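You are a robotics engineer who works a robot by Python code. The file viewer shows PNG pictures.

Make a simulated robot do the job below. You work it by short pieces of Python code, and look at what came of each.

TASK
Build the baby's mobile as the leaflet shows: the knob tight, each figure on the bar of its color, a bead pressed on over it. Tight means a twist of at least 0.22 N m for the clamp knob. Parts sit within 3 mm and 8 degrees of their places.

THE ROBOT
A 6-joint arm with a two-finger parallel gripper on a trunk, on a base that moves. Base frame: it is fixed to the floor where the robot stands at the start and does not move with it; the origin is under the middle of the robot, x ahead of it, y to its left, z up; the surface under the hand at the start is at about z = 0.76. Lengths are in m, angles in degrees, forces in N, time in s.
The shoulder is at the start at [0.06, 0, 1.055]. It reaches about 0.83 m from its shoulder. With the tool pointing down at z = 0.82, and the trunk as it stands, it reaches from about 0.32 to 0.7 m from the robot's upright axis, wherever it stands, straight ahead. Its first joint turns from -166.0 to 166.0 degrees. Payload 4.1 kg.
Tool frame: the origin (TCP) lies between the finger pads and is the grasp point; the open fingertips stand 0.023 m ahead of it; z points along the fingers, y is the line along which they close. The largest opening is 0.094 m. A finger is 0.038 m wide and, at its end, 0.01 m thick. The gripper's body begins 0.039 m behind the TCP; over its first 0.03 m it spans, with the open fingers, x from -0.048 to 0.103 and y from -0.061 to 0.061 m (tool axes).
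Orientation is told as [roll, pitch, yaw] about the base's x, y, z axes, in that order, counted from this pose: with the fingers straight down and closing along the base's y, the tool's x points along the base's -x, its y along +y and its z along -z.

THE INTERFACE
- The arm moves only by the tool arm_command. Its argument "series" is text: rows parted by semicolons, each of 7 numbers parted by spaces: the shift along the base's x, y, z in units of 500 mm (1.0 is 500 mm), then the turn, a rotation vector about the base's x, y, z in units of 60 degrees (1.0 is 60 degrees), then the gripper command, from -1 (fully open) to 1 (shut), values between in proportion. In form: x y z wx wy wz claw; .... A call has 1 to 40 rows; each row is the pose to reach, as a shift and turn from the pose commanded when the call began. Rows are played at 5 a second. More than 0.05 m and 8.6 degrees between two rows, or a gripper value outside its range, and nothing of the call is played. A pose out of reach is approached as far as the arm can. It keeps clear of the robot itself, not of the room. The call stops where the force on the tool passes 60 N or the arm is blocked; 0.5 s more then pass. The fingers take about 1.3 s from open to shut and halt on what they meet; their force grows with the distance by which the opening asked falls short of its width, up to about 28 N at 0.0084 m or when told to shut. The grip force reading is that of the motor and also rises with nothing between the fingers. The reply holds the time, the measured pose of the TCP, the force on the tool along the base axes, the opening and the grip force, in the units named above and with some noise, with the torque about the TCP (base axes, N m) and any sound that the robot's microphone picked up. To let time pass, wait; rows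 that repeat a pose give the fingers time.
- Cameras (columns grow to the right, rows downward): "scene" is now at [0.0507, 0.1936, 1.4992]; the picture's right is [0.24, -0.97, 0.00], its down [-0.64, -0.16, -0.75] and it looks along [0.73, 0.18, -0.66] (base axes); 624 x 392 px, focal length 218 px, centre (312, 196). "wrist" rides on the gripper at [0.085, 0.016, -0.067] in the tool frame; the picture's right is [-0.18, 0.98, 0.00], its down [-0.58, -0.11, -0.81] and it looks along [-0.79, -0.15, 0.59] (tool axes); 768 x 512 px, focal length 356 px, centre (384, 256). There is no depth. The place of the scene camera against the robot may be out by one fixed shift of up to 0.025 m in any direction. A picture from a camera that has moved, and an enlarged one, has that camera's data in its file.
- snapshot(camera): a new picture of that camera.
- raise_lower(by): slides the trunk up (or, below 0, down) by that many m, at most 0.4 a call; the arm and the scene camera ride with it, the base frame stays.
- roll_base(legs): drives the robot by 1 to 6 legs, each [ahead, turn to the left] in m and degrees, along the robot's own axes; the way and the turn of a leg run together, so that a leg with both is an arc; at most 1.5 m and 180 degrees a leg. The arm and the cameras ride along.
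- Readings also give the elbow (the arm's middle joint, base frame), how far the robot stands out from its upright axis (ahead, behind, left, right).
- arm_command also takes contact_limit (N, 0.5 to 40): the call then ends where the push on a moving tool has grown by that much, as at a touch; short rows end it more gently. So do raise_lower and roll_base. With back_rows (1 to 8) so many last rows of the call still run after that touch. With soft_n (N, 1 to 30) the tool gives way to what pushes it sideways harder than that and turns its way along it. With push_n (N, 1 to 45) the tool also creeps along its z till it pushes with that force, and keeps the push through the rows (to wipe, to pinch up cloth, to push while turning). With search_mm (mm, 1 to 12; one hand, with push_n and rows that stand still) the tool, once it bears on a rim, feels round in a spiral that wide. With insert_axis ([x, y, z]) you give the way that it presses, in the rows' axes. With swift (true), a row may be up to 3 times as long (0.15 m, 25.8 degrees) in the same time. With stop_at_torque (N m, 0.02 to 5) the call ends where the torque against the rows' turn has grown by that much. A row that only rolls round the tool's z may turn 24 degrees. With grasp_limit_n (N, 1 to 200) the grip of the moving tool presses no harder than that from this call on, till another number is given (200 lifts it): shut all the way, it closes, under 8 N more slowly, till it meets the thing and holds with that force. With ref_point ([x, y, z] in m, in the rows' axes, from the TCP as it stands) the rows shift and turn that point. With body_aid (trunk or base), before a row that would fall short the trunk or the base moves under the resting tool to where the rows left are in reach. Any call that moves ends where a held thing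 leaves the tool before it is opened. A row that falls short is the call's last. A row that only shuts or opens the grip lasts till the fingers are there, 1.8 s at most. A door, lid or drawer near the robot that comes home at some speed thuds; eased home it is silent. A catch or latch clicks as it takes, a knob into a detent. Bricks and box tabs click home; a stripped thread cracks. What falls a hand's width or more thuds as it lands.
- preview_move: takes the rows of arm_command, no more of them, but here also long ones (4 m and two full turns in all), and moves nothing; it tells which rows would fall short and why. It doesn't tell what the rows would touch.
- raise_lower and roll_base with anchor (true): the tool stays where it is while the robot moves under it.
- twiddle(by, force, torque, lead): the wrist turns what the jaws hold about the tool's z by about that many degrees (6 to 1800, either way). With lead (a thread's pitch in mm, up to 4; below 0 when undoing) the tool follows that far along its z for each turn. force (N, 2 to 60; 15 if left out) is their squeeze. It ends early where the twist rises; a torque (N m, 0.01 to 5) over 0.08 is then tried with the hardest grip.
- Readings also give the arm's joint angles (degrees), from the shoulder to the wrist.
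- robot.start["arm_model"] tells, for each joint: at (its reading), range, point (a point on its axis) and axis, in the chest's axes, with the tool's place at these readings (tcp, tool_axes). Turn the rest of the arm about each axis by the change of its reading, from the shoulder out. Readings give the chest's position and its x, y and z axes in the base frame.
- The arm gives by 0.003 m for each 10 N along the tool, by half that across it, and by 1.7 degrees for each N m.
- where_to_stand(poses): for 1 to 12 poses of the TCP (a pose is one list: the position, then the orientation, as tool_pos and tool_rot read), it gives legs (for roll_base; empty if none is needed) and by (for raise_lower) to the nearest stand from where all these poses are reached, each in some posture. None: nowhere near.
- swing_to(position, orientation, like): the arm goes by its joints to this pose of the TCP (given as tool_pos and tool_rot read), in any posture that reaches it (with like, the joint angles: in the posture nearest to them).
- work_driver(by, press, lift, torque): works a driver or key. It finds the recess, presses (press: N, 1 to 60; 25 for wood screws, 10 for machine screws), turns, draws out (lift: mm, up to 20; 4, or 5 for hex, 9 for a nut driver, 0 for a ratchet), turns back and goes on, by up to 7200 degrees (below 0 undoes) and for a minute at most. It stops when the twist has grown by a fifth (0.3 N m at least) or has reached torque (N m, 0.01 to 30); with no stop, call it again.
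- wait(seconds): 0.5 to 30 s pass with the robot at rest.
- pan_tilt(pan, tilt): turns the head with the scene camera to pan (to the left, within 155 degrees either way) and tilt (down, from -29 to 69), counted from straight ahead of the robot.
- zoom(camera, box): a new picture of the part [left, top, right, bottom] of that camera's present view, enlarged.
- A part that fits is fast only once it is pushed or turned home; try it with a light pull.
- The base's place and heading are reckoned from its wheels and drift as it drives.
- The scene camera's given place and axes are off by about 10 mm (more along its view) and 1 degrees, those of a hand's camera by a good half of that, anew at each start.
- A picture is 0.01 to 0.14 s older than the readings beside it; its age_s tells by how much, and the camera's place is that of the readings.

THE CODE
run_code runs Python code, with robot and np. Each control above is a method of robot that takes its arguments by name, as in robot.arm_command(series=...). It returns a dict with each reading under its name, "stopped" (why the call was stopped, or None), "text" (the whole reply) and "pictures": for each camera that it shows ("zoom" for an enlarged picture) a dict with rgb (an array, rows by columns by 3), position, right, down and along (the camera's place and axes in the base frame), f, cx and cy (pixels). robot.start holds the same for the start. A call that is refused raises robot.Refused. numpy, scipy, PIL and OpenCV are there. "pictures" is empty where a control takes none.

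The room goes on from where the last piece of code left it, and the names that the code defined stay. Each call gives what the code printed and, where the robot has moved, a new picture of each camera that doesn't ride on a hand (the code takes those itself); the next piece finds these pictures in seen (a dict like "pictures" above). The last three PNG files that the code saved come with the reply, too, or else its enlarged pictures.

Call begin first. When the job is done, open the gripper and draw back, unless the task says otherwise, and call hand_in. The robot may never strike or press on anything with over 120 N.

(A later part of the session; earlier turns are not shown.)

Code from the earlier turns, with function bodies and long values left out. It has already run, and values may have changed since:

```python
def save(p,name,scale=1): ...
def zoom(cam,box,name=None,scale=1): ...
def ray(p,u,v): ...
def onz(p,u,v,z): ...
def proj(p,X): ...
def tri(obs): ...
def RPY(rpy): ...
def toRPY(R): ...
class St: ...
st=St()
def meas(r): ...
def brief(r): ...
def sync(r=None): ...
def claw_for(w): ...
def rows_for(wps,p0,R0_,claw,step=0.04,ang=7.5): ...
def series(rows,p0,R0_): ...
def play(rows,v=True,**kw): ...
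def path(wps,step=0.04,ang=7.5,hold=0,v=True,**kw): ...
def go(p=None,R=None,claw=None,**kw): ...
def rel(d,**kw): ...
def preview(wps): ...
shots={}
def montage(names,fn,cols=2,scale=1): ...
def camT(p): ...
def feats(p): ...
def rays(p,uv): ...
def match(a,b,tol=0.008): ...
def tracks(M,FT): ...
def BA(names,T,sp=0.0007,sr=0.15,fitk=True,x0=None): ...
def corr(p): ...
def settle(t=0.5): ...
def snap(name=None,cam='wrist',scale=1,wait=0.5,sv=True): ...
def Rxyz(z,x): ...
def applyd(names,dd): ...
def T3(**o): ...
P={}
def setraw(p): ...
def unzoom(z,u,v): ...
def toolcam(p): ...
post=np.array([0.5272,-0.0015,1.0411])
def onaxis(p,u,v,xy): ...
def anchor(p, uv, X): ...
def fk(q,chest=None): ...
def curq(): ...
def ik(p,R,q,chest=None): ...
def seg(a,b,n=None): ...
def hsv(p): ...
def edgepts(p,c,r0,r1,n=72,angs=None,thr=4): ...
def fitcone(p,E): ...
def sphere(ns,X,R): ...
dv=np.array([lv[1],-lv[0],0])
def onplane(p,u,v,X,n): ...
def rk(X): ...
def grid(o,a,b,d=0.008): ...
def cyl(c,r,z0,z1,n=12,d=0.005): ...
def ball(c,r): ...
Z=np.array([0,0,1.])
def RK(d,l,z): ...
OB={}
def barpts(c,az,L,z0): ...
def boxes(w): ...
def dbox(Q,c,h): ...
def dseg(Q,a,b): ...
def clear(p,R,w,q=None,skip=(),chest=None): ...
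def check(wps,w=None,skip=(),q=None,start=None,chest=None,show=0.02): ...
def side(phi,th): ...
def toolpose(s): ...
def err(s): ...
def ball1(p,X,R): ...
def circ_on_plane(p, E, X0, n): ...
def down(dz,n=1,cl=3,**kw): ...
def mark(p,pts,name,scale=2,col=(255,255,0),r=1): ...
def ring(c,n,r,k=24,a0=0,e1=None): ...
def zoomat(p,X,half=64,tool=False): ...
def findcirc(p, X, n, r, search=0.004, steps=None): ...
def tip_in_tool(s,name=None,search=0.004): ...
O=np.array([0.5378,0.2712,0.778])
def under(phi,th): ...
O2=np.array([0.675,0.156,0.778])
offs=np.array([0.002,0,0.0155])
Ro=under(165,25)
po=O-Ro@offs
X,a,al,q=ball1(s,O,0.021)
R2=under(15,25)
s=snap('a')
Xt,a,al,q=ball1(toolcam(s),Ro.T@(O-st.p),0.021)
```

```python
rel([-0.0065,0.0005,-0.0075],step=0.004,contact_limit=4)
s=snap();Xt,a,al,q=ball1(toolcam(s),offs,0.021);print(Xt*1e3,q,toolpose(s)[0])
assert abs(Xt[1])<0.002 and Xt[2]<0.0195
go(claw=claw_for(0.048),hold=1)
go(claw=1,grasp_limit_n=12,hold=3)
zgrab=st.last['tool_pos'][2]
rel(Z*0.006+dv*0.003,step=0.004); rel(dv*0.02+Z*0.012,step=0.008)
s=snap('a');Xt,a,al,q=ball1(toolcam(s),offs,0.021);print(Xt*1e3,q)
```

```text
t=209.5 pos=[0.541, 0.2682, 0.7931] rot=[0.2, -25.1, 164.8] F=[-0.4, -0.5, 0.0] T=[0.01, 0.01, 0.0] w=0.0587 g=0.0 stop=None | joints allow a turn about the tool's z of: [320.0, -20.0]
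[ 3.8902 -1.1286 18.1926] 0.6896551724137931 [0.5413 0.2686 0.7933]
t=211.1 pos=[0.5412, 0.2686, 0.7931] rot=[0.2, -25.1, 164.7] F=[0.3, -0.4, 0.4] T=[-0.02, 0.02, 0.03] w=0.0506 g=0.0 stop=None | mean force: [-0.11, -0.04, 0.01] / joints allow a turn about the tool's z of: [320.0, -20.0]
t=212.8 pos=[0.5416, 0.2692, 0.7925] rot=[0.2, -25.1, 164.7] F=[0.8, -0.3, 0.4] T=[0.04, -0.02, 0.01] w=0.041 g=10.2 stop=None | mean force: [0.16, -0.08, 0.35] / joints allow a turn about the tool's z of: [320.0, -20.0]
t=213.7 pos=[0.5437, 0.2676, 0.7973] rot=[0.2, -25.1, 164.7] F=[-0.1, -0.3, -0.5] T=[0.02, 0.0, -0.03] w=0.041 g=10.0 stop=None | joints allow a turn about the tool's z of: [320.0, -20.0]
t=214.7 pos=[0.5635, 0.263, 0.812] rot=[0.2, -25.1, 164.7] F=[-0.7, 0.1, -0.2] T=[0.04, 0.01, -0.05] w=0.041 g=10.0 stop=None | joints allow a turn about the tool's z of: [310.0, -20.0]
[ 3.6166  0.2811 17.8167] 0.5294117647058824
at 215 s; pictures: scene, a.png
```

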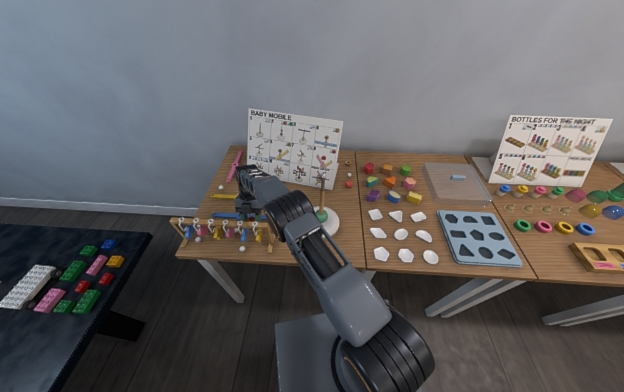

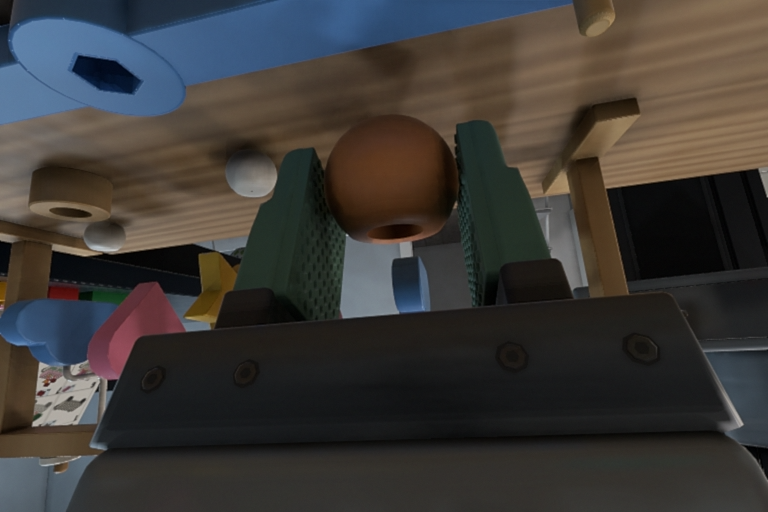

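```python
del OB['orange']
Bo=Xt.copy(); O2=np.array([0.675,0.156,0.776])
pd=O2-R2@Bo; pd[2]=zgrab
wps=[(st.p+dv*0.015+Z*0.05,Ro),([0.59,0.24,0.95],Ro),([0.63,0.22,0.96],under(90,25)),(pd+Z*0.15,R2),(pd+Z*0.012,R2)]
check(wps)
path(wps,step=0.025)
down(0.004,5,cl=2.5)
s=snap('a')
```

```text
[0.578 0.259 0.861] q [ -22.   74.   37.   15.   90. -146.] err 0.0000 jump 2 {}
[0.59 0.24 0.95] q [ -20.   69.   32.   14.  100. -145.] err 0.0000 jump 2 {}
[0.63 0.22 0.96] q [-14.  51.  63.  27.  63. -88.] err 0.0000 jump 3 {}
[0.671 0.155 0.942] q [-14.  46.  75.   1.  34.  -1.] err 0.0000 jump 6 {}
[0.671 0.155 0.804] q [-14.  61.  74.   1.  21.  -2.] err 0.0000 jump 2 {'table': (16, 'tip+')}
t=222.3 pos=[0.6706, 0.1524, 0.8044] rot=[0.2, -25.1, 15.0] F=[0.2, 0.4, -0.1] T=[-0.02, -0.02, -0.01] w=0.041 g=10.1 stop=None | joints allow a turn about the tool's z of: [170.0, -170.0]
[0.671  0.1544 0.8006] err [ 0.  -0.2  0.1] [-0.2, -0.5, -1.7] [0.02, 0.03, 0.02] 0.041 None
[0.6704 0.1541 0.7978] err [-0.6 -0.5  1.3] [-0.4, 0.1, -0.3] [-0.01, 0.02, 0.01] 0.041 None
[0.6696 0.153  0.7935] err [-1.4 -1.6  1. ] [-0.5, 0.5, -0.1] [0.0, 0.02, 0.01] 0.041 None
[0.6712 0.154  0.7921] err [0. 0. 0.] [0.2, 0.0, 0.7] [0.04, -0.01, 0.03] 0.041 stopped in row 1: the force on the tool changed by as much as was asked; the commanded pose now lies on the row's line, as far along as the tool got
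t=225.0 pos=[0.6712, 0.154, 0.7921] rot=[0.1, -25.1, 14.9] F=[0.2, 0.0, 0.7] T=[0.04, -0.01, 0.03] w=0.041 g=10.1 stop=stopped in row 1: the force on the tool changed by as much as was asked; the commanded pose now lies on the row's line, as far along as the tool got | joints allow a turn about the tool's z of: [170.0, -170.0] / stopped in row 1: the force on the tool changed by as much as was asked; the commanded pose now lies on the row's line, as far along as the tool got
at 225 s; pictures: scene, a.png
```

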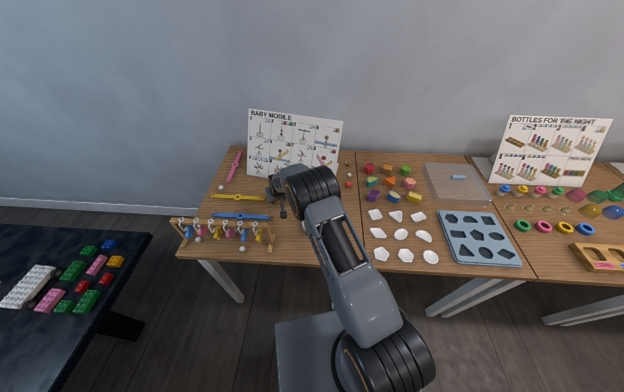

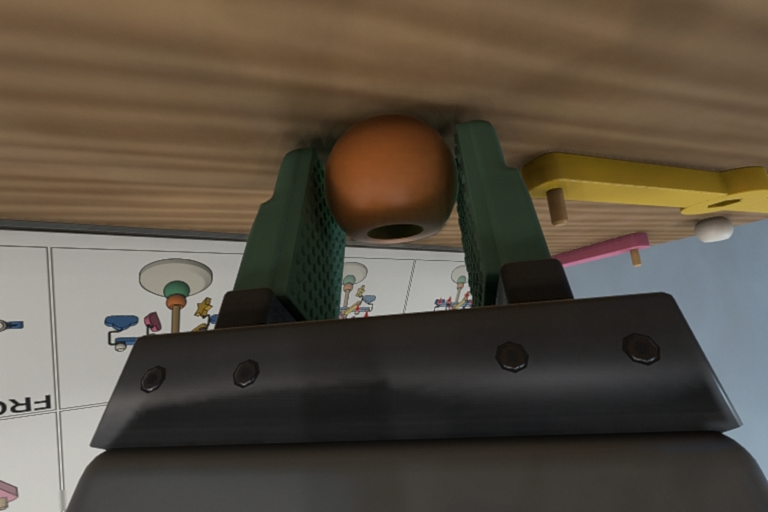

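```python
go(claw=claw_for(0.06),hold=2)
rel(Z*0.05,step=0.012)
s=snap(); O2=ball1(s,O2,0.021)[0]; print(O2); O2[2]=0.776
OB['orange']=ball(O2,0.021)
offo=np.array([-0.010,0,0.015]); Rg=side(25,63); pg=O2-Rg@offo
wps=[([0.65,0.17,1.0],R2),([0.62,0.2,1.1],RPY([0,0,0])),([0.58,0.2,1.1],RPY([0,0,-90])),([0.64,0.18,1.1],side(80,63)),([0.66,0.16,1.1],Rg),(pg+Z*0.12,Rg),(pg+Z*0.04,Rg)]
check(wps+[(pg,Rg)],w=0.06)
path(wps[:-1]); path(wps[-1:],step=0.02)
s=snap('a');Xt,a,al,q=ball1(toolcam(s),Rg.T@(O2-st.p),0.021);print(Xt*1e3,q,'move',Rg@(Xt-offo)*1e3,ball1(s,O2,0.021)[0],err(s))
```

```text
t=226.6 pos=[0.6713, 0.1541, 0.792] rot=[0.1, -25.1, 14.9] F=[0.2, 0.1, -0.2] T=[-0.02, -0.01, 0.03] w=0.06 g=0.0 stop=None | mean force: [-0.15, -0.07, 0.11] / joints allow a turn about the tool's z of: [170.0, -170.0]
t=228.1 pos=[0.6693, 0.1516, 0.8423] rot=[0.1, -25.1, 14.9] F=[-0.2, -0.3, 0.6] T=[0.0, 0.04, -0.01] w=0.06 g=0.0 stop=None | joints allow a turn about the tool's z of: [170.0, -170.0]
[0.6742 0.1544 0.7752]
[0.65 0.17 1.  ] q [-16.  38.  78.  -1.  39.   2.] err 0.0000 jump 2 {}
[0.62 0.2  1.1 ] q [-20.  49.  39.   0.  92.  20.] err 0.0000 jump 8 {}
[0.58 0.2  1.1 ] q [-21.  37.  59.   0.  83. 111.] err 0.0000 jump 4 {}
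[0.64 0.18 1.1 ] q [-3. 40. 72. 68. 70. 75.] err 0.0000 jump 5 {}
[0.66 0.16 1.1 ] q [-12.  24.  97. 107.  12.  67.] err 0.0000 jump 7 {}
[0.666 0.151 0.912] q [-10.  45.  99. 153.  30.  17.] err 0.0000 jump 9 {'post': (16, 'j6')}
[0.666 0.151 0.832] q [-10.  57.  95. 158.  37.  11.] err 0.0000 jump 2 {'post': (14, 'j6')}
[0.666 0.151 0.792] q [-10.  63.  92. 159.  39.  10.] err 0.0000 jump 2 {'table': (4, 'tip+'), 'orange': (9, 'tip+'), 'post': (14, 'j6'), 'blue': (20, 'body')}
t=238.1 pos=[0.6668, 0.1512, 0.912] rot=[0.3, 63.0, -154.6] F=[0.3, -0.3, 0.2] T=[-0.01, -0.01, 0.02] w=0.06 g=0.1 stop=None | joints allow a turn about the tool's z of: [150.0, -190.0]
t=239.3 pos=[0.6667, 0.1517, 0.8297] rot=[0.2, 62.8, -154.7] F=[0.7, -0.4, -0.5] T=[0.01, -0.02, 0.05] w=0.06 g=0.1 stop=None | joints allow a turn about the tool's z of: [160.0, -180.0]
[-47.0357   0.2499  31.9299] 0.9027777777777778 move [ -1.4616  -0.9573 -40.685 ] [0.6741 0.1542 0.7744] [ 1.26  1.15 -1.04 -0.17  0.05  0.17]
at 240 s; pictures: scene, a.png
```

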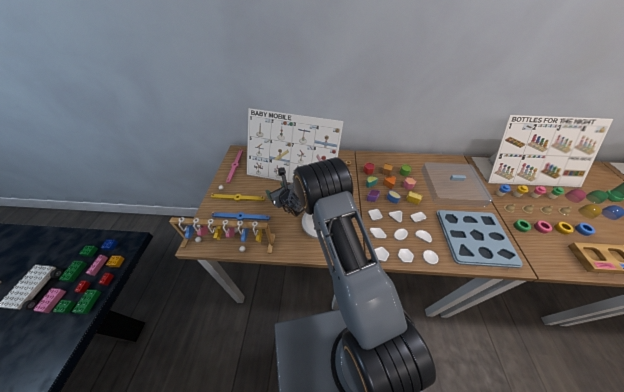

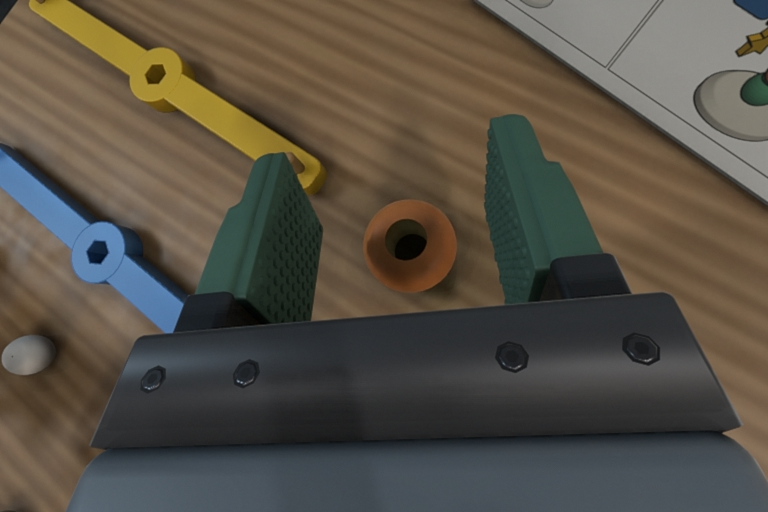

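```python
go(pg+Z*0.008+[-0.0005,-0.0005,0],step=0.008)
s=snap();Xt,a,al,q=ball1(toolcam(s),Rg.T@(O2-st.p),0.0207);d=Rg@(Xt-offo);print(Xt*1e3,q,'move',d*1e3,err(s))
rel([d[0]*0.7,d[1]*0.7,-0.0075],step=0.004,contact_limit=4)
s=snap();Xt,a,al,q=ball1(toolcam(s),offo,0.0207);print(Xt*1e3,q,toolpose(s)[0])
assert abs(Xt[1])<0.002 and Xt[2]<0.019 and Xt[0]>-0.015
go(claw=claw_for(0.048),hold=1)
go(claw=1,grasp_limit_n=12,hold=3)
rel(Z*0.03,step=0.01)
s=snap('a');Xt,a,al,q=ball1(toolcam(s),offo,0.0207);print(Xt*1e3,q)
z=toolcam(zoomat(s,Xt,80,True)); up=Rg.T@Z
Ct,rt,sc=findcirc(z,Xt+up*0.0155,up,0.0087,0.003);print(Rg@(Ct-Xt)*1e3,rt,sc)
mark(z,ring(Ct,up,rt)+ring(Xt-up*0.0155,up,rt),'b.png',1)
```

```text
t=241.3 pos=[0.6666, 0.1509, 0.7994] rot=[0.2, 62.8, -154.7] F=[-0.1, 0.6, -0.3] T=[-0.01, 0.0, 0.0] w=0.06 g=0.1 stop=None | joints allow a turn about the tool's z of: [160.0, -180.0]
[-16.8671  -0.2709  17.8293] 0.9166666666666666 move [-0.6553 -0.0066 -7.4031] [ 0.9   0.85 -0.25 -0.18  0.08  0.2 ]
t=242.6 pos=[0.666, 0.1514, 0.7906] rot=[0.2, 62.8, -154.7] F=[-0.4, 0.4, -0.1] T=[0.03, 0.01, 0.01] w=0.06 g=0.1 stop=None | joints allow a turn about the tool's z of: [160.0, -180.0]
[-9.6785 -0.2363 14.01  ] 0.9027777777777778 [0.6661 0.1518 0.7918]
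t=244.3 pos=[0.666, 0.1516, 0.7903] rot=[0.2, 62.8, -154.7] F=[0.1, -0.1, 0.2] T=[0.0, -0.01, -0.01] w=0.0478 g=0.1 stop=None | mean force: [-0.05, -0.06, 0.01] / joints allow a turn about the tool's z of: [160.0, -180.0]
t=245.7 pos=[0.666, 0.1517, 0.7903] rot=[0.2, 62.8, -154.7] F=[0.7, 0.1, 0.2] T=[0.01, 0.05, 0.01] w=0.0405 g=11.0 stop=None | mean force: [0.08, -0.13, 0.3] / joints allow a turn about the tool's z of: [160.0, -180.0]
t=246.8 pos=[0.6645, 0.1516, 0.8201] rot=[0.2, 62.9, -154.7] F=[0.1, 0.4, -1.1] T=[-0.01, 0.01, -0.03] w=0.0405 g=10.5 stop=None | joints allow a turn about the tool's z of: [160.0, -180.0]
[-10.2531   0.4166  14.4978] 0.7361111111111112
[-0.1145 -0.1346 15.5   ] 0.008747104534102131 4.4305224
at 247 s; pictures: scene, a.png, b.png
```

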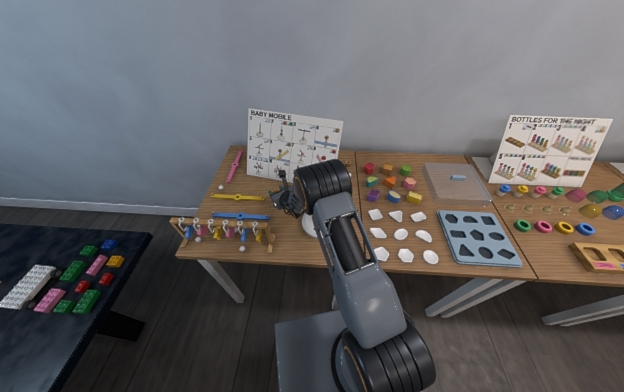

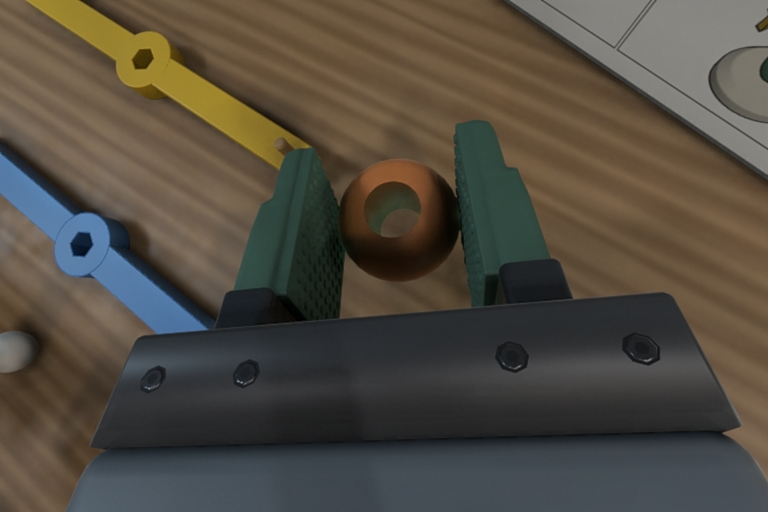

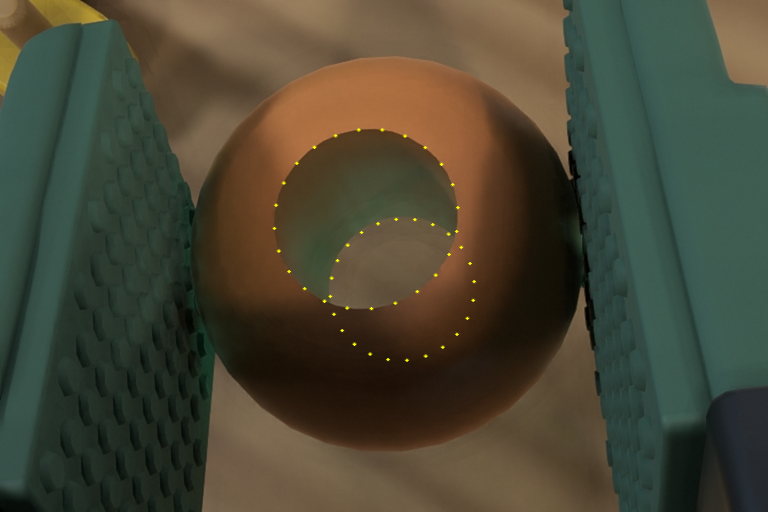

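```python
del OB['orange']
Bt=Xt.copy(); Rp=side(45,63); fw=np.array([0.707,0.707,0])
path([(np.r_[st.p[:2],1.10],Rg),(post+Z*0.05-fw*0.035-Rp@Bt,Rp)],step=0.025)
go(post+Z*0.025-fw*0.035-Rp@Bt,step=0.01)
s=snap('a');c,r,sc,tR=tip_in_tool(s,'b.png'); tp,_=toolpose(s); print(tp+tR@c,r,sc)
assert np.linalg.norm(tp+tR@c-post)<0.002
go(post+Z*0.025-Rp@Bt,step=0.01)
ok=down(0.01,5)
s=snap('a');c,r,sc,tR=tip_in_tool(s,'b.png'); print(tR@(c-Bt)*1e3,r,sc)
```

```text
t=252.2 pos=[0.4957, -0.0335, 1.1044] rot=[0.1, 62.9, -134.7] F=[0.6, -0.1, -0.5] T=[0.01, -0.01, 0.02] w=0.0405 g=10.7 stop=None | joints allow a turn about the tool's z of: [110.0, -230.0]
t=253.3 pos=[0.4966, -0.0325, 1.0806] rot=[0.3, 62.9, -134.9] F=[0.2, 0.4, -1.1] T=[0.0, 0.01, -0.04] w=0.0405 g=10.3 stop=None | joints allow a turn about the tool's z of: [110.0, -220.0]
[ 0.5275 -0.0022  1.0411] 0.0028929783284370207 3.1157534
t=254.9 pos=[0.5228, -0.0066, 1.0821] rot=[0.2, 62.9, -134.9] F=[0.6, 0.9, -0.7] T=[0.0, 0.02, 0.01] w=0.0405 g=11.2 stop=None | joints allow a turn about the tool's z of: [110.0, -230.0]
[ 0.5203 -0.0061  1.0733] err [-0.8  0.9  1.5] [-0.2, -0.2, 0.6] [0.01, -0.03, -0.02] 0.0405 None
[ 0.5213 -0.0064  1.0627] err [0.2 0.6 0.9] [-0.6, 0.0, 0.0] [0.01, 0.04, 0.01] 0.0405 None
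[ 0.5217 -0.008   1.0524] err [ 0.6 -1.   0.6] [-0.8, -0.4, -1.0] [-0.01, 0.03, 0.01] 0.0405 None
[ 0.5222 -0.0073  1.0426] err [ 1.1 -0.3  0.8] [-0.2, 0.1, -0.7] [0.04, -0.01, -0.01] 0.0405 None
[ 0.5212 -0.0075  1.0307] err [ 0.1 -0.5 -1.1] [0.4, 0.9, -0.4] [0.02, 0.02, -0.01] 0.0405 None
[ 0.487   0.0469 26.1242] 0.003 3.8856697
at 260 s; pictures: scene, a.png, b.png
```

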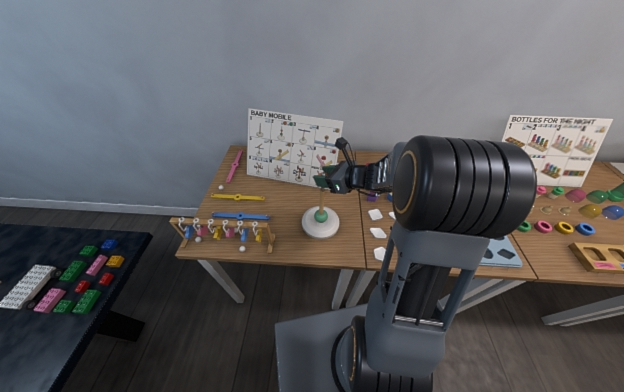

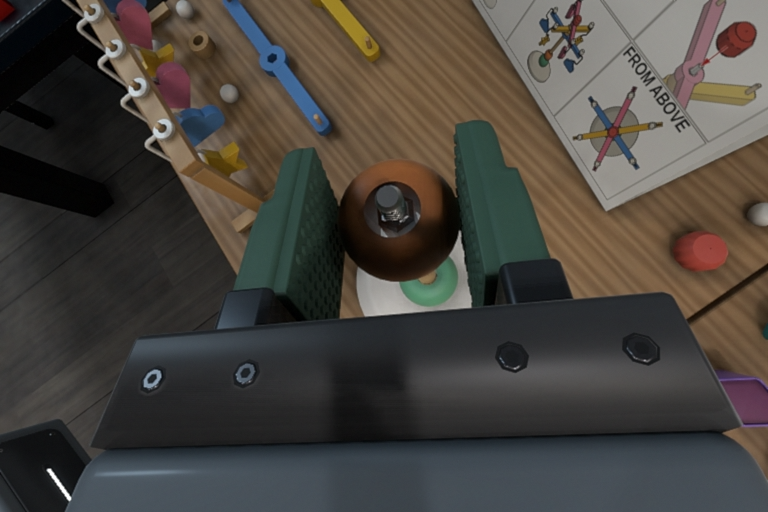

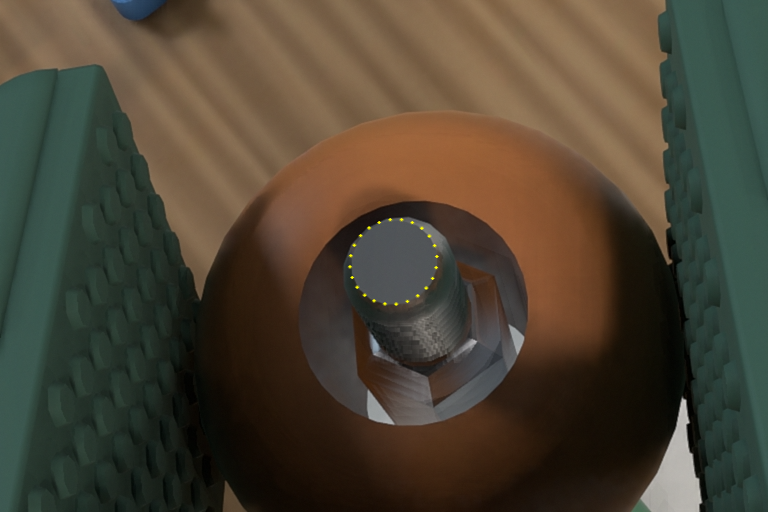

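```python
def center_on_tip(Bt,tol=0.0004,n=4,dz=0.0):
    for i in range(n):
        s=snap(); c,r,sc,tR=tip_in_tool(s,'b.png'); d=tR@(c-Bt); print('tip off',(d*1e3).round(2),round(r*1e3,2),round(float(sc),2))
        if np.hypot(d[0],d[1])<tol: return True
        if np.hypot(d[0],d[1])>0.004 or abs(r-0.00297)>0.00015: return False
        rel([d[0]*0.7,d[1]*0.7,dz],v=False)
    return False
ok=down(0.0122,3)
print(center_on_tip(Bt))
ok=down(0.006,3,cl=4)
if ok: ok=down(0.015,6,cl=4.5)
s=snap('a');print(st.p+Rp@Bt)
```

```text
[ 0.521  -0.0073  1.0173] err [-0.1 -0.3 -2.3] [0.9, 0.1, 0.0] [-0.02, 0.01, 0.02] 0.0405 None
[ 0.5215 -0.0065  1.0071] err [ 0.4  0.5 -0.3] [-0.4, 0.7, -0.9] [-0.05, 0.0, -0.03] 0.0405 None
[ 0.5212 -0.0063  0.9931] err [ 0.1  0.7 -2.1] [0.7, 0.1, -0.6] [-0.03, 0.04, -0.01] 0.0405 None
tip off [-0.12 -1.56 63.59] 2.94 3.91
tip off [ 0.2  -0.17 61.93] 2.98 3.9
True
[ 0.5202 -0.0083  0.9878] err [-0.8 -0.2 -1.4] [-0.1, 0.0, -0.1] [0.0, 0.01, 0.0] 0.0405 None
[ 0.5211 -0.0075  0.9813] err [ 0.1  0.6 -1.9] [0.7, 0.4, 0.3] [0.02, 0.0, -0.04] 0.0405 None
[ 0.5222 -0.0061  0.9765] err [ 1.2  2.  -0.7] [0.3, -0.5, -0.7] [0.0, 0.0, -0.02] 0.0405 None
[ 0.5217 -0.0065  0.9636] err [0.7 1.6 1.4] [0.0, -0.1, -0.4] [0.03, -0.01, 0.0] 0.0405 None
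[ 0.5212 -0.008   0.949 ] err [0.2 0.1 1.8] [1.2, -0.1, 0.4] [0.01, -0.01, 0.03] 0.0405 None
[ 0.5213 -0.0073  0.9324] err [0.3 0.8 0.2] [0.1, 0.3, -0.3] [0.02, -0.01, 0.02] 0.0405 None
[ 0.5215 -0.0078  0.9183] err [0.5 0.3 1.1] [-0.3, -0.3, -0.9] [0.01, -0.01, 0.01] 0.0405 None
[ 0.5203 -0.0076  0.9022] err [-0.7  0.5 -0. ] [0.2, -0.3, -0.6] [-0.03, 0.02, 0.0] 0.0405 None
[ 0.5203 -0.008   0.8864] err [-0.7  0.1 -0.8] [0.4, 0.2, -0.3] [-0.04, -0.04, -0.01] 0.0405 None
[ 0.5271 -0.0026  0.8715]
at 273 s; pictures: scene, b.png, a.png
```

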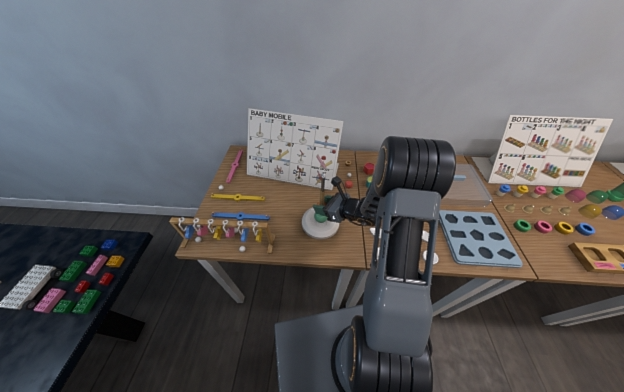

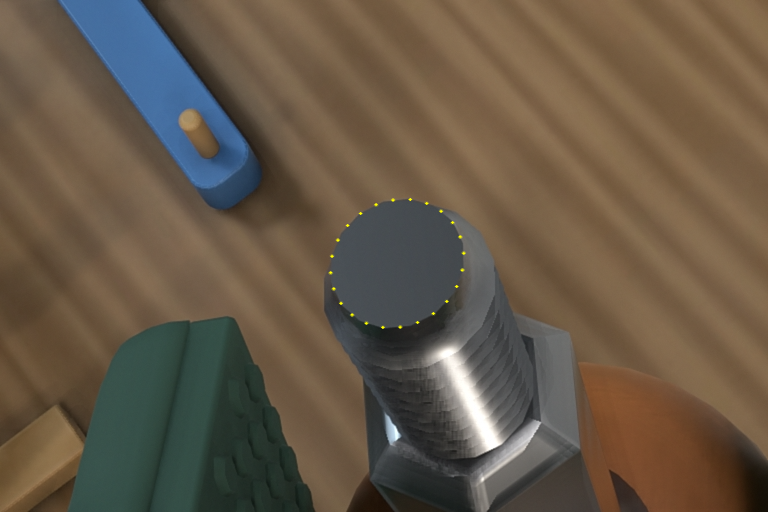

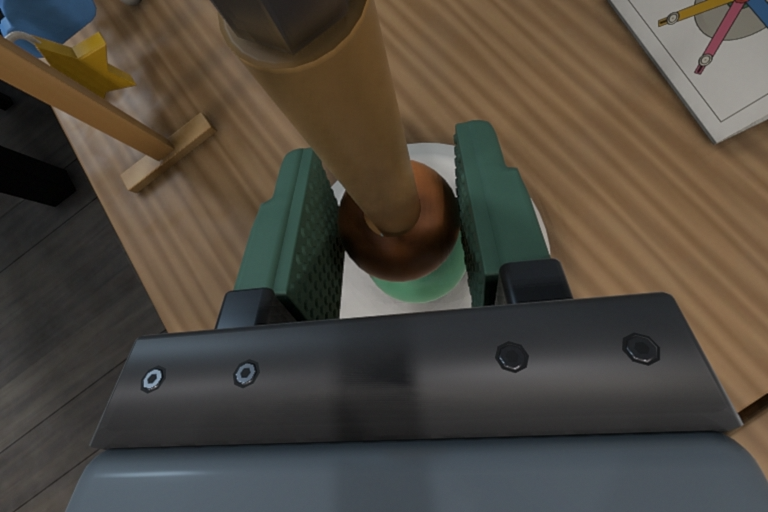

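```python
down(0.012,1,cl=4); down(0.005,5,cl=3.5)
print(st.p+Rp@Bt)
assert (st.p+Rp@Bt)[2]<0.853
go(claw=claw_for(0.07),hold=2)
OB['orange']=ball(st.p+Rp@Bt,0.021)
rel(-Rp[:,2]*0.07,step=0.015)
s=snap('a')
go(np.r_[st.p[:2],1.12],step=0.04)
sc=snap(cam='scene'); u=proj(sc,[0.527,0,0.85]); zoom('scene',[int(u[0])-62,int(u[1])-30,int(u[0])+42,int(u[1])+35],'b.png',1.5)
```

```text
[ 0.5204 -0.0076  0.8744] err [-0.6  0.5 -0.8] [0.2, 0.1, -0.2] [0.03, 0.03, 0.01] 0.0405 None
[ 0.5212 -0.0076  0.8689] err [ 0.2  0.5 -1.3] [0.3, 0.0, -0.8] [0.01, 0.01, 0.01] 0.0405 None
[ 0.5208 -0.0074  0.8656] err [-0.2  0.7  0.4] [-1.3, -0.4, -0.2] [0.02, 0.0, 0.02] 0.0405 None
[ 0.522  -0.0071  0.8605] err [1.  1.  0.3] [1.2, 0.8, 3.0] [0.05, -0.04, 0.01] 0.0405 None
[ 0.5224 -0.007   0.8603] err [0. 0. 0.] [-0.9, 0.1, 0.0] [0.0, -0.03, 0.02] 0.0408 stopped in row 1: the force on the tool changed by as much as was asked; the commanded pose now lies on the row's line, as far along as the tool got
t=276.1 pos=[0.5224, -0.007, 0.8603] rot=[0.2, 63.0, -134.8] F=[-0.9, 0.1, 0.0] T=[0.0, -0.03, 0.02] w=0.0408 g=9.8 stop=stopped in row 1: the force on the tool changed by as much as was asked; the commanded pose now lies on the row's line, as far along as the tool got | joints allow a turn about the tool's z of: [150.0, -190.0] / stopped in row 1: the force on the tool changed by as much as was asked; the commanded pose now lies on the row's line, as far along as the tool got
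[ 0.5285 -0.0015  0.8446]
t=277.5 pos=[0.5224, -0.007, 0.8603] rot=[0.2, 62.9, -134.7] F=[0.5, 0.2, -0.4] T=[-0.02, 0.0, -0.01] w=0.0695 g=0.1 stop=None | mean force: [0.16, 0.05, -0.07] / joints allow a turn about the tool's z of: [150.0, -190.0]
t=279.0 pos=[0.4794, -0.051, 0.892] rot=[0.2, 62.8, -134.8] F=[0.6, 0.0, 0.2] T=[-0.01, -0.01, -0.01] w=0.0695 g=0.0 stop=None | joints allow a turn about the tool's z of: [150.0, -190.0]
t=281.1 pos=[0.4785, -0.0522, 1.1192] rot=[0.0, 62.7, -135.0] F=[-0.4, 0.6, -0.1] T=[-0.02, -0.01, -0.01] w=0.0695 g=0.1 stop=None | joints allow a turn about the tool's z of: [110.0, -230.0]
at 282 s; pictures: scene, a.png, b.png
```

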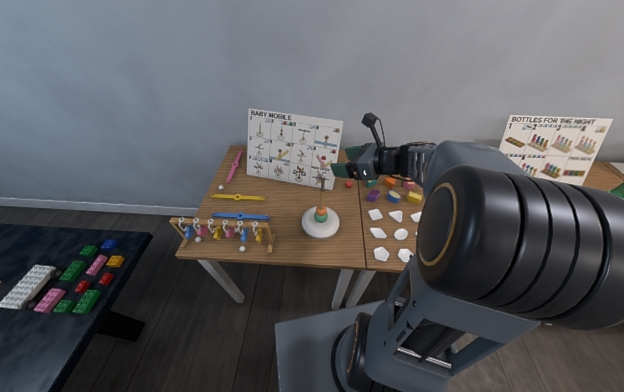

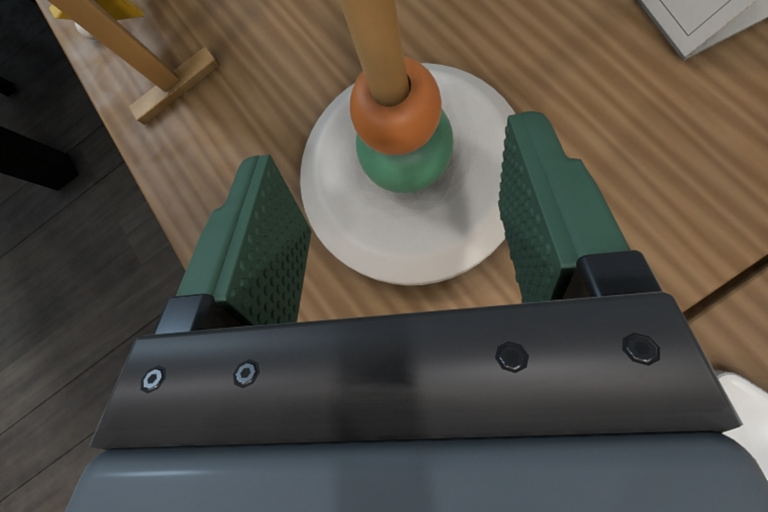

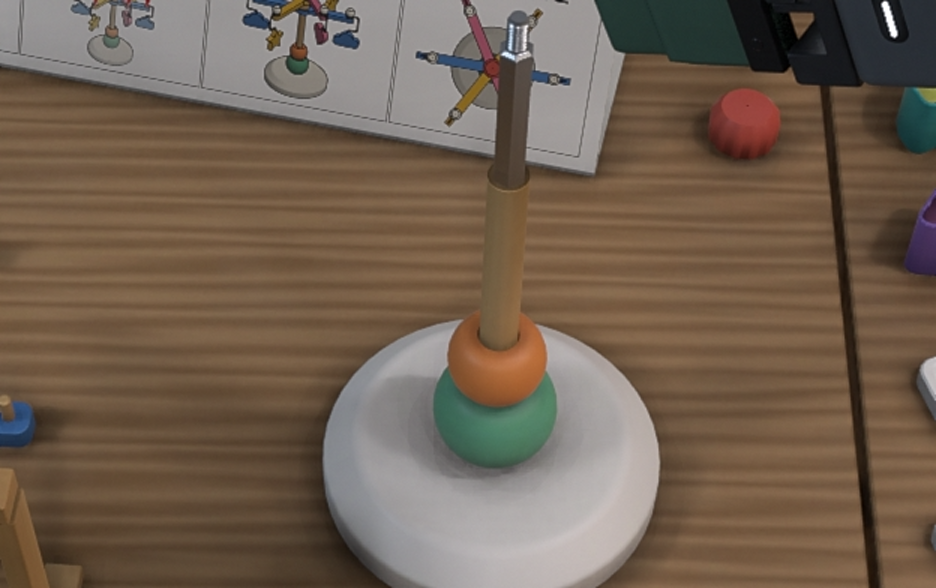

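```python
bl=np.array([np.cos(np.radians(76)),np.sin(np.radians(76)),0])
pb=np.r_[P['blue'][:2],0.7845]-bl*0.042; Rb=RPY([0,0,76-180])
wps=[([0.50,0.05,1.13],Rb,claw_for(0.045)),(np.r_[pb[:2],1.1],Rb),(np.r_[pb[:2],0.86],Rb)]
check(wps+[(pb,Rb)],w=0.045)
path(wps); s1=snap('b1'); z1=zoomat(s1,P['blue'],48); shots['bz1']=z1
go(np.r_[(pb+bl*0.10)[:2],0.87],RPY([0,20,-104]) ) if False else None
go(np.r_[(pb+bl*0.05)[:2],0.90]); s2=snap('b2'); z2=zoomat(s2,P['blue'],48); shots['bz2']=z2
montage(['bz1','bz2'],'m1.png')
```

```text
[0.5  0.05 1.13] q [ -7.  13.  90.   0.  77. 111.] err 0.0000 jump 5 {}
[0.605 0.274 1.1  ] q [-27.  58.  24.   0.  99. 131.] err 0.0000 jump 12 {}
[0.605 0.274 0.86 ] q [-27.  63.  54.   0.  62. 131.] err 0.0000 jump 7 {}
[0.605 0.274 0.784] q [-27.  72.  51.   0.  57. 131.] err 0.0000 jump 2 {'table': (1, 'tip+'), 'blue': (14, 'tip+')}
t=286.6 pos=[0.6027, 0.2724, 0.8561] rot=[-0.1, 0.0, -103.9] F=[0.2, -0.3, 0.8] T=[-0.04, 0.0, -0.02] w=0.0444 g=0.1 stop=None | joints allow a turn about the tool's z of: [40.0, -300.0]
t=288.1 pos=[0.6152, 0.3207, 0.8995] rot=[-0.1, 0.0, -103.9] F=[0.5, 0.4, -0.1] T=[-0.02, 0.01, -0.03] w=0.0444 g=0.1 stop=None | joints allow a turn about the tool's z of: [30.0, -300.0]
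at 289 s; pictures: scene, b1.png, b2.png, m1.png
```

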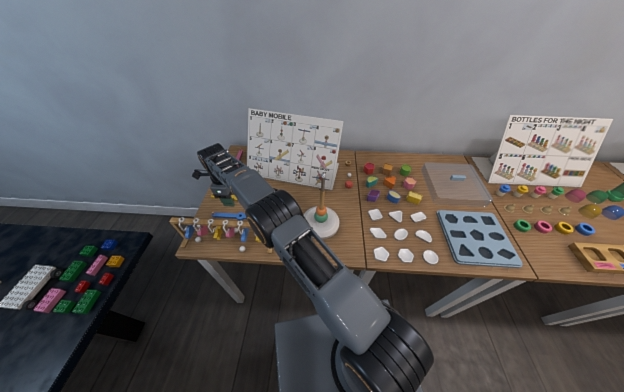

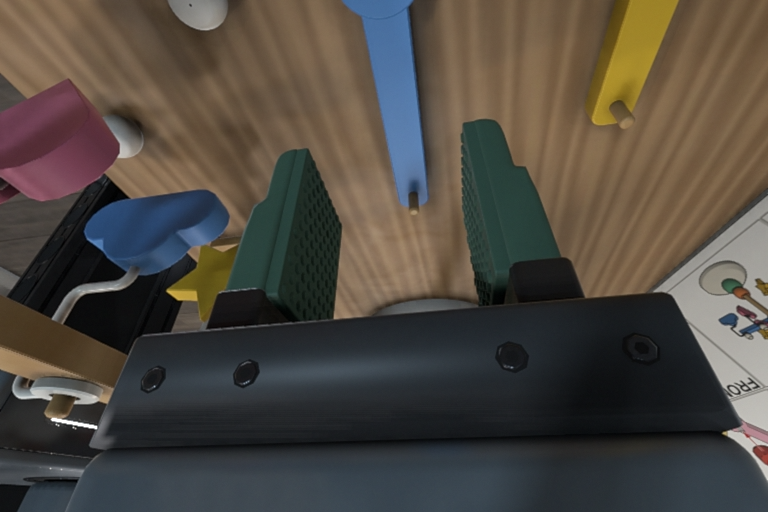

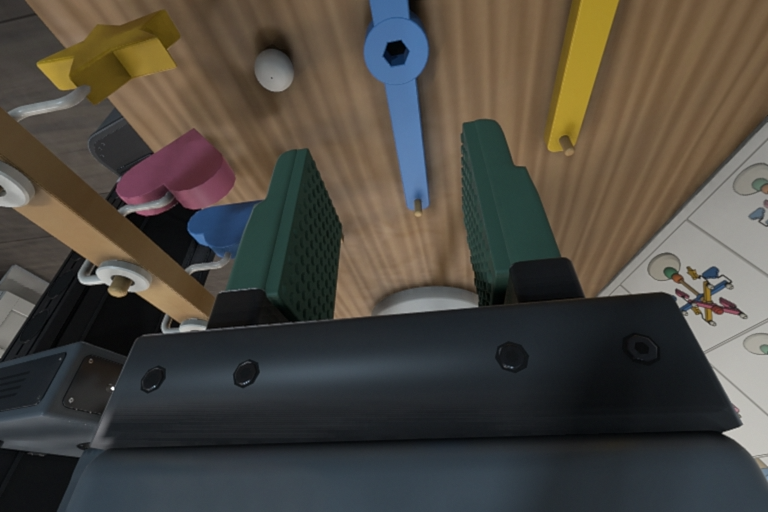

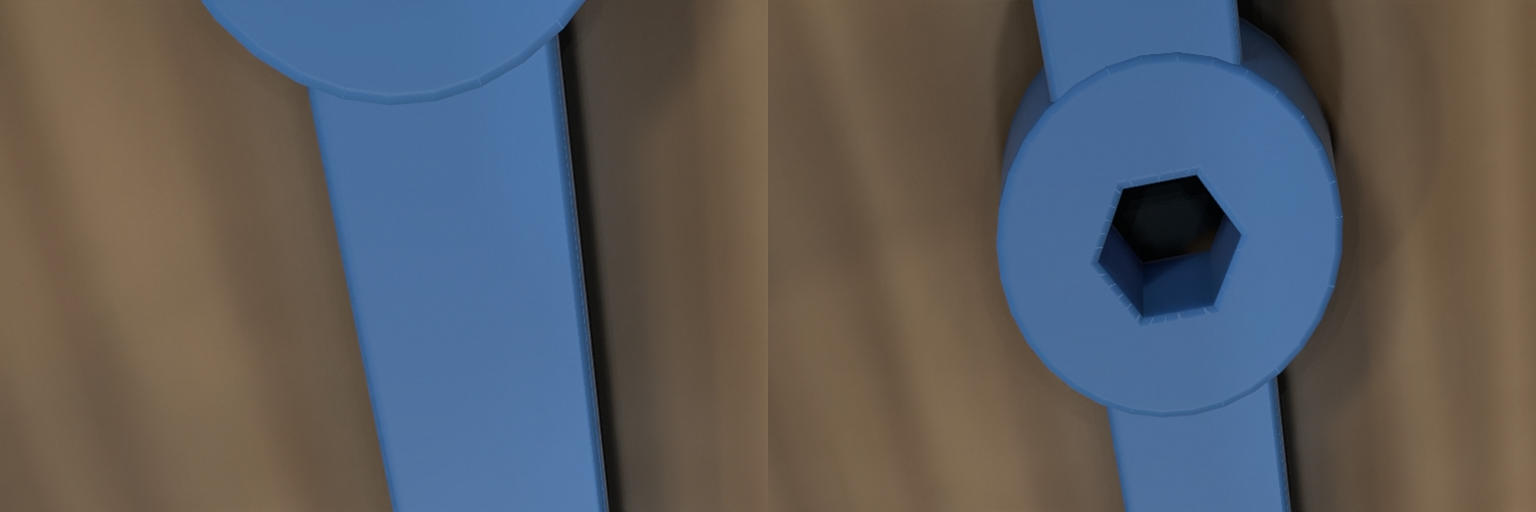

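```python
hc=[(355,188),(429,175),(473,235),(446,304),(375,316),(331,262)]
bot=np.array([onz(z2,*uv,0.760) for uv in[(374,263),(442,251)]])
for zz in(0.770,0.772,0.774):
    Q=np.array([onz(z2,*uv,zz) for uv in hc]);c=Q.mean(0)
    print(zz,c,np.linalg.norm(Q-c,axis=1).mean()*1e3,np.degrees(np.arctan2(*(Q-c)[:,1::-1].T)).round(1),(Q[[4,3]]-bot)[:,:2].ravel()*1e3)
c,r,sc=findcirc(z2,np.r_[P['blue'][:2],0.772],Z,0.017,0.003);print(c,r)
for uvs in([(268,5),(285,100),(341,410),(358,505)],[(470,5),(472,60),(508,380),(522,505)]):
    Q=np.array([onz(z2,*uv,0.771) for uv in uvs]);print(Q,np.degrees(np.arctan2(*(Q[0]-Q[-1])[1::-1])))
print(T3(b1=(414,211),b2=(418,213),g2=(420,66),g1=(469,59)),T3(g1=(738,139),g2=(426,286),g3=(171,140)))
print(T3(b1=(626,123),b2=(569,152),g2=(294,134),g1=(468,191)))
```

```text
0.77 [0.617  0.3142 0.77  ] 7.154521847684208 [ 105.5   45.   -15.   -74.  -135.6  166.2] [-0.2632 -0.6259 -0.1642 -0.6783]
0.772 [0.6174 0.3151 0.772 ] 7.08244942665481 [ 105.5   45.   -15.   -74.  -135.6  166.2] [0.1044 0.2548 0.1324 0.2217]
0.774 [0.6177 0.3159 0.774 ] 7.010377005625369 [ 105.5   45.   -15.   -74.  -135.6  166.2] [0.472  1.1354 0.429  1.1217]
[0.6173 0.3151 0.772 ] 0.017
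[[0.6144 0.3388 0.771 ]
 [0.6125 0.3313 0.771 ]
 [0.605  0.3023 0.771 ]
 [0.6022 0.2918 0.771 ]] 75.42581204936381
[[0.631  0.3312 0.771 ]
 [0.6296 0.3271 0.771 ]
 [0.6222 0.2979 0.771 ]
 [0.6187 0.2843 0.771 ]] 75.30692364819946
(array([0.5879, 0.2082, 0.7837]), array([0.1, 1.3, 1.9, 1.3])) (array([0.6442, 0.4243, 0.7808]), array([1.4, 0.8, 1. ]))
(array([0.6923, 0.2216, 0.7833]), array([0.8, 2.2, 2.2, 1.6]))
at 289 s; pictures: none, as the robot has not moved
```

```python
def hd(a): return np.array([np.cos(np.radians(a)),np.sin(np.radians(a)),0])
HB=np.array([0.6173,0.3150,0.772]); bl=hd(75.3); Rb=RPY([0,0,75.3-180])
pb=np.r_[HB[:2],0.7845]-bl*0.042
go(pb+Z*0.04,Rb,claw=claw_for(0.035),step=0.02); go(pb+Z*0.008,step=0.008)
def hub_in_tool(s,Xw=None,Xt=None,name='b.png',search=0.004):
    tp,tR=toolpose(s); X=tR.T@(Xw-tp) if Xt is None else Xt; up=tR.T@Z
    z=toolcam(zoomat(s,X,80,True)); c,r,sc=findcirc(z,X,up,0.017,search)
    if name: mark(z,ring(c,up,r),name,1)
    return c,r,sc,tR,z
s=snap('a'); c,r,sc,tR,z=hub_in_tool(s,HB); print(c*1e3,r,sc,err(s))
```

```text
t=290.4 pos=[0.604, 0.273, 0.826] rot=[0.0, 0.1, -104.9] F=[-0.1, -1.4, 0.0] T=[0.02, -0.02, -0.04] w=0.036 g=0.1 stop=None | joints allow a turn about the tool's z of: [40.0, -300.0]
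t=292.1 pos=[0.6064, 0.2744, 0.7936] rot=[0.0, 0.0, -104.9] F=[-0.2, -0.4, 0.2] T=[-0.02, 0.02, -0.02] w=0.0352 g=0.0 stop=None | joints allow a turn about the tool's z of: [40.0, -300.0]
[41.7277 -0.3128 21.4073] 0.01692538298627304 3.3110726 [-0.92  0.16  0.89  0.03  0.02 -0.16]
at 293 s; pictures: scene, a.png, b.png
```

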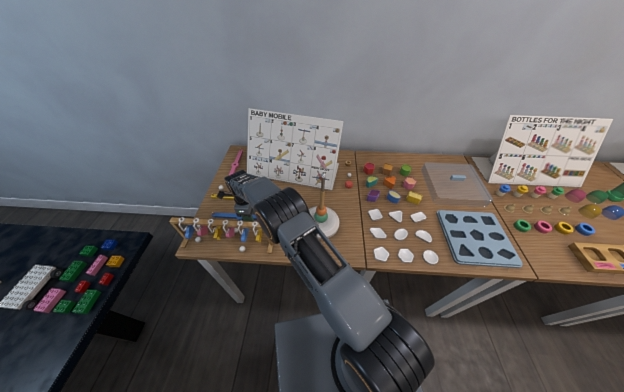

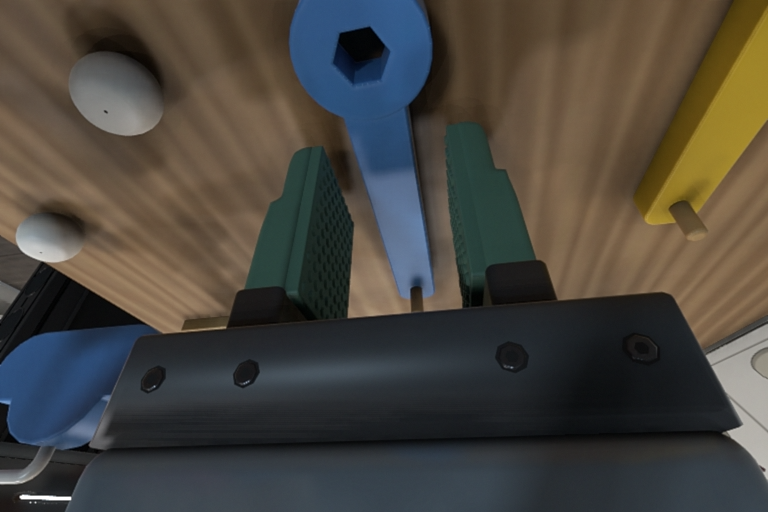

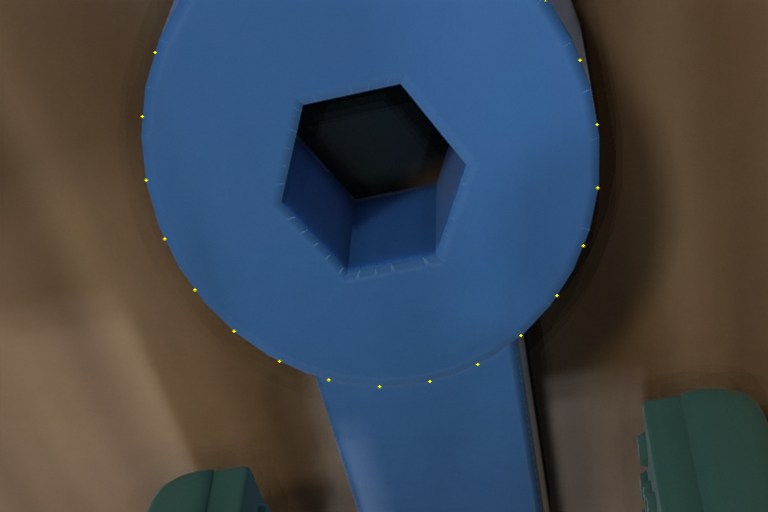

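```python
down(0.004,4,cl=2.5)
s=snap(); print(toolpose(s)[0]); c,r,sc,tR,z=hub_in_tool(s,HB); print(c*1e3,r)
rel(Z*0.001,v=False)
go(claw=claw_for(0.024),hold=1)
go(claw=1,grasp_limit_n=200,hold=3)
s=snap(); tp,_=toolpose(s);print(tp); c,r,sc,tR,z=hub_in_tool(s,HB); print(c*1e3,r)
rel(Z*0.03,step=0.008)
s=snap('a'); c2,r,sc,tR,z=hub_in_tool(s,Xt=c); print(c2*1e3,r)
```

```text
[0.6049 0.2742 0.7897] err [-1.7 -0.2  1.2] [0.7, 0.0, -0.5] [0.01, 0.03, 0.05] 0.0352 None
[0.6045 0.2745 0.7863] err [-2.1  0.1  1.8] [-0.7, 1.3, 0.8] [0.0, 0.06, -0.01] 0.0352 None
[0.6064 0.2746 0.7824] err [0. 0. 0.] [0.2, 1.0, 0.2] [0.01, -0.01, -0.02] 0.0352 stopped in row 1: the force on the tool changed by as much as was asked; the commanded pose now lies on the row's line, as far along as the tool got
t=295.1 pos=[0.6064, 0.2746, 0.7824] rot=[0.0, 0.0, -105.0] F=[0.2, 1.0, 0.2] T=[0.01, -0.01, -0.02] w=0.0352 g=0.1 stop=stopped in row 1: the force on the tool changed by as much as was asked; the commanded pose now lies on the row's line, as far along as the tool got | joints allow a turn about the tool's z of: [40.0, -300.0] / stopped in row 1: the force on the tool changed by as much as was asked; the commanded pose now lies on the row's line, as far along as the tool got
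[0.6063 0.275  0.7832]
[41.3455 -0.2242 11.2107] 0.01693025412573091
t=296.9 pos=[0.6069, 0.2733, 0.7836] rot=[0.0, 0.0, -104.8] F=[0.1, -0.3, 0.1] T=[-0.04, 0.04, -0.02] w=0.0243 g=0.0 stop=None | mean force: [0.04, -0.3, 0.03] / joints allow a turn about the tool's z of: [40.0, -300.0]
t=298.1 pos=[0.6069, 0.2734, 0.7836] rot=[0.0, 0.0, -104.8] F=[-0.1, -0.4, 0.6] T=[-0.03, 0.03, -0.01] w=0.017 g=28.1 stop=None | mean force: [0.04, -0.21, -0.1] / joints allow a turn about the tool's z of: [40.0, -300.0]
[0.6058 0.274  0.7837]
[42.082   0.3658 11.6917] 0.01689617944878326
t=299.8 pos=[0.6062, 0.273, 0.8144] rot=[0.0, 0.0, -104.8] F=[-0.1, -0.1, -0.8] T=[-0.06, 0.0, -0.02] w=0.017 g=28.2 stop=None | joints allow a turn about the tool's z of: [40.0, -300.0]
[42.095   0.3949 11.6917] 0.016895570339242126
at 300 s; pictures: scene, a.png, b.png
```

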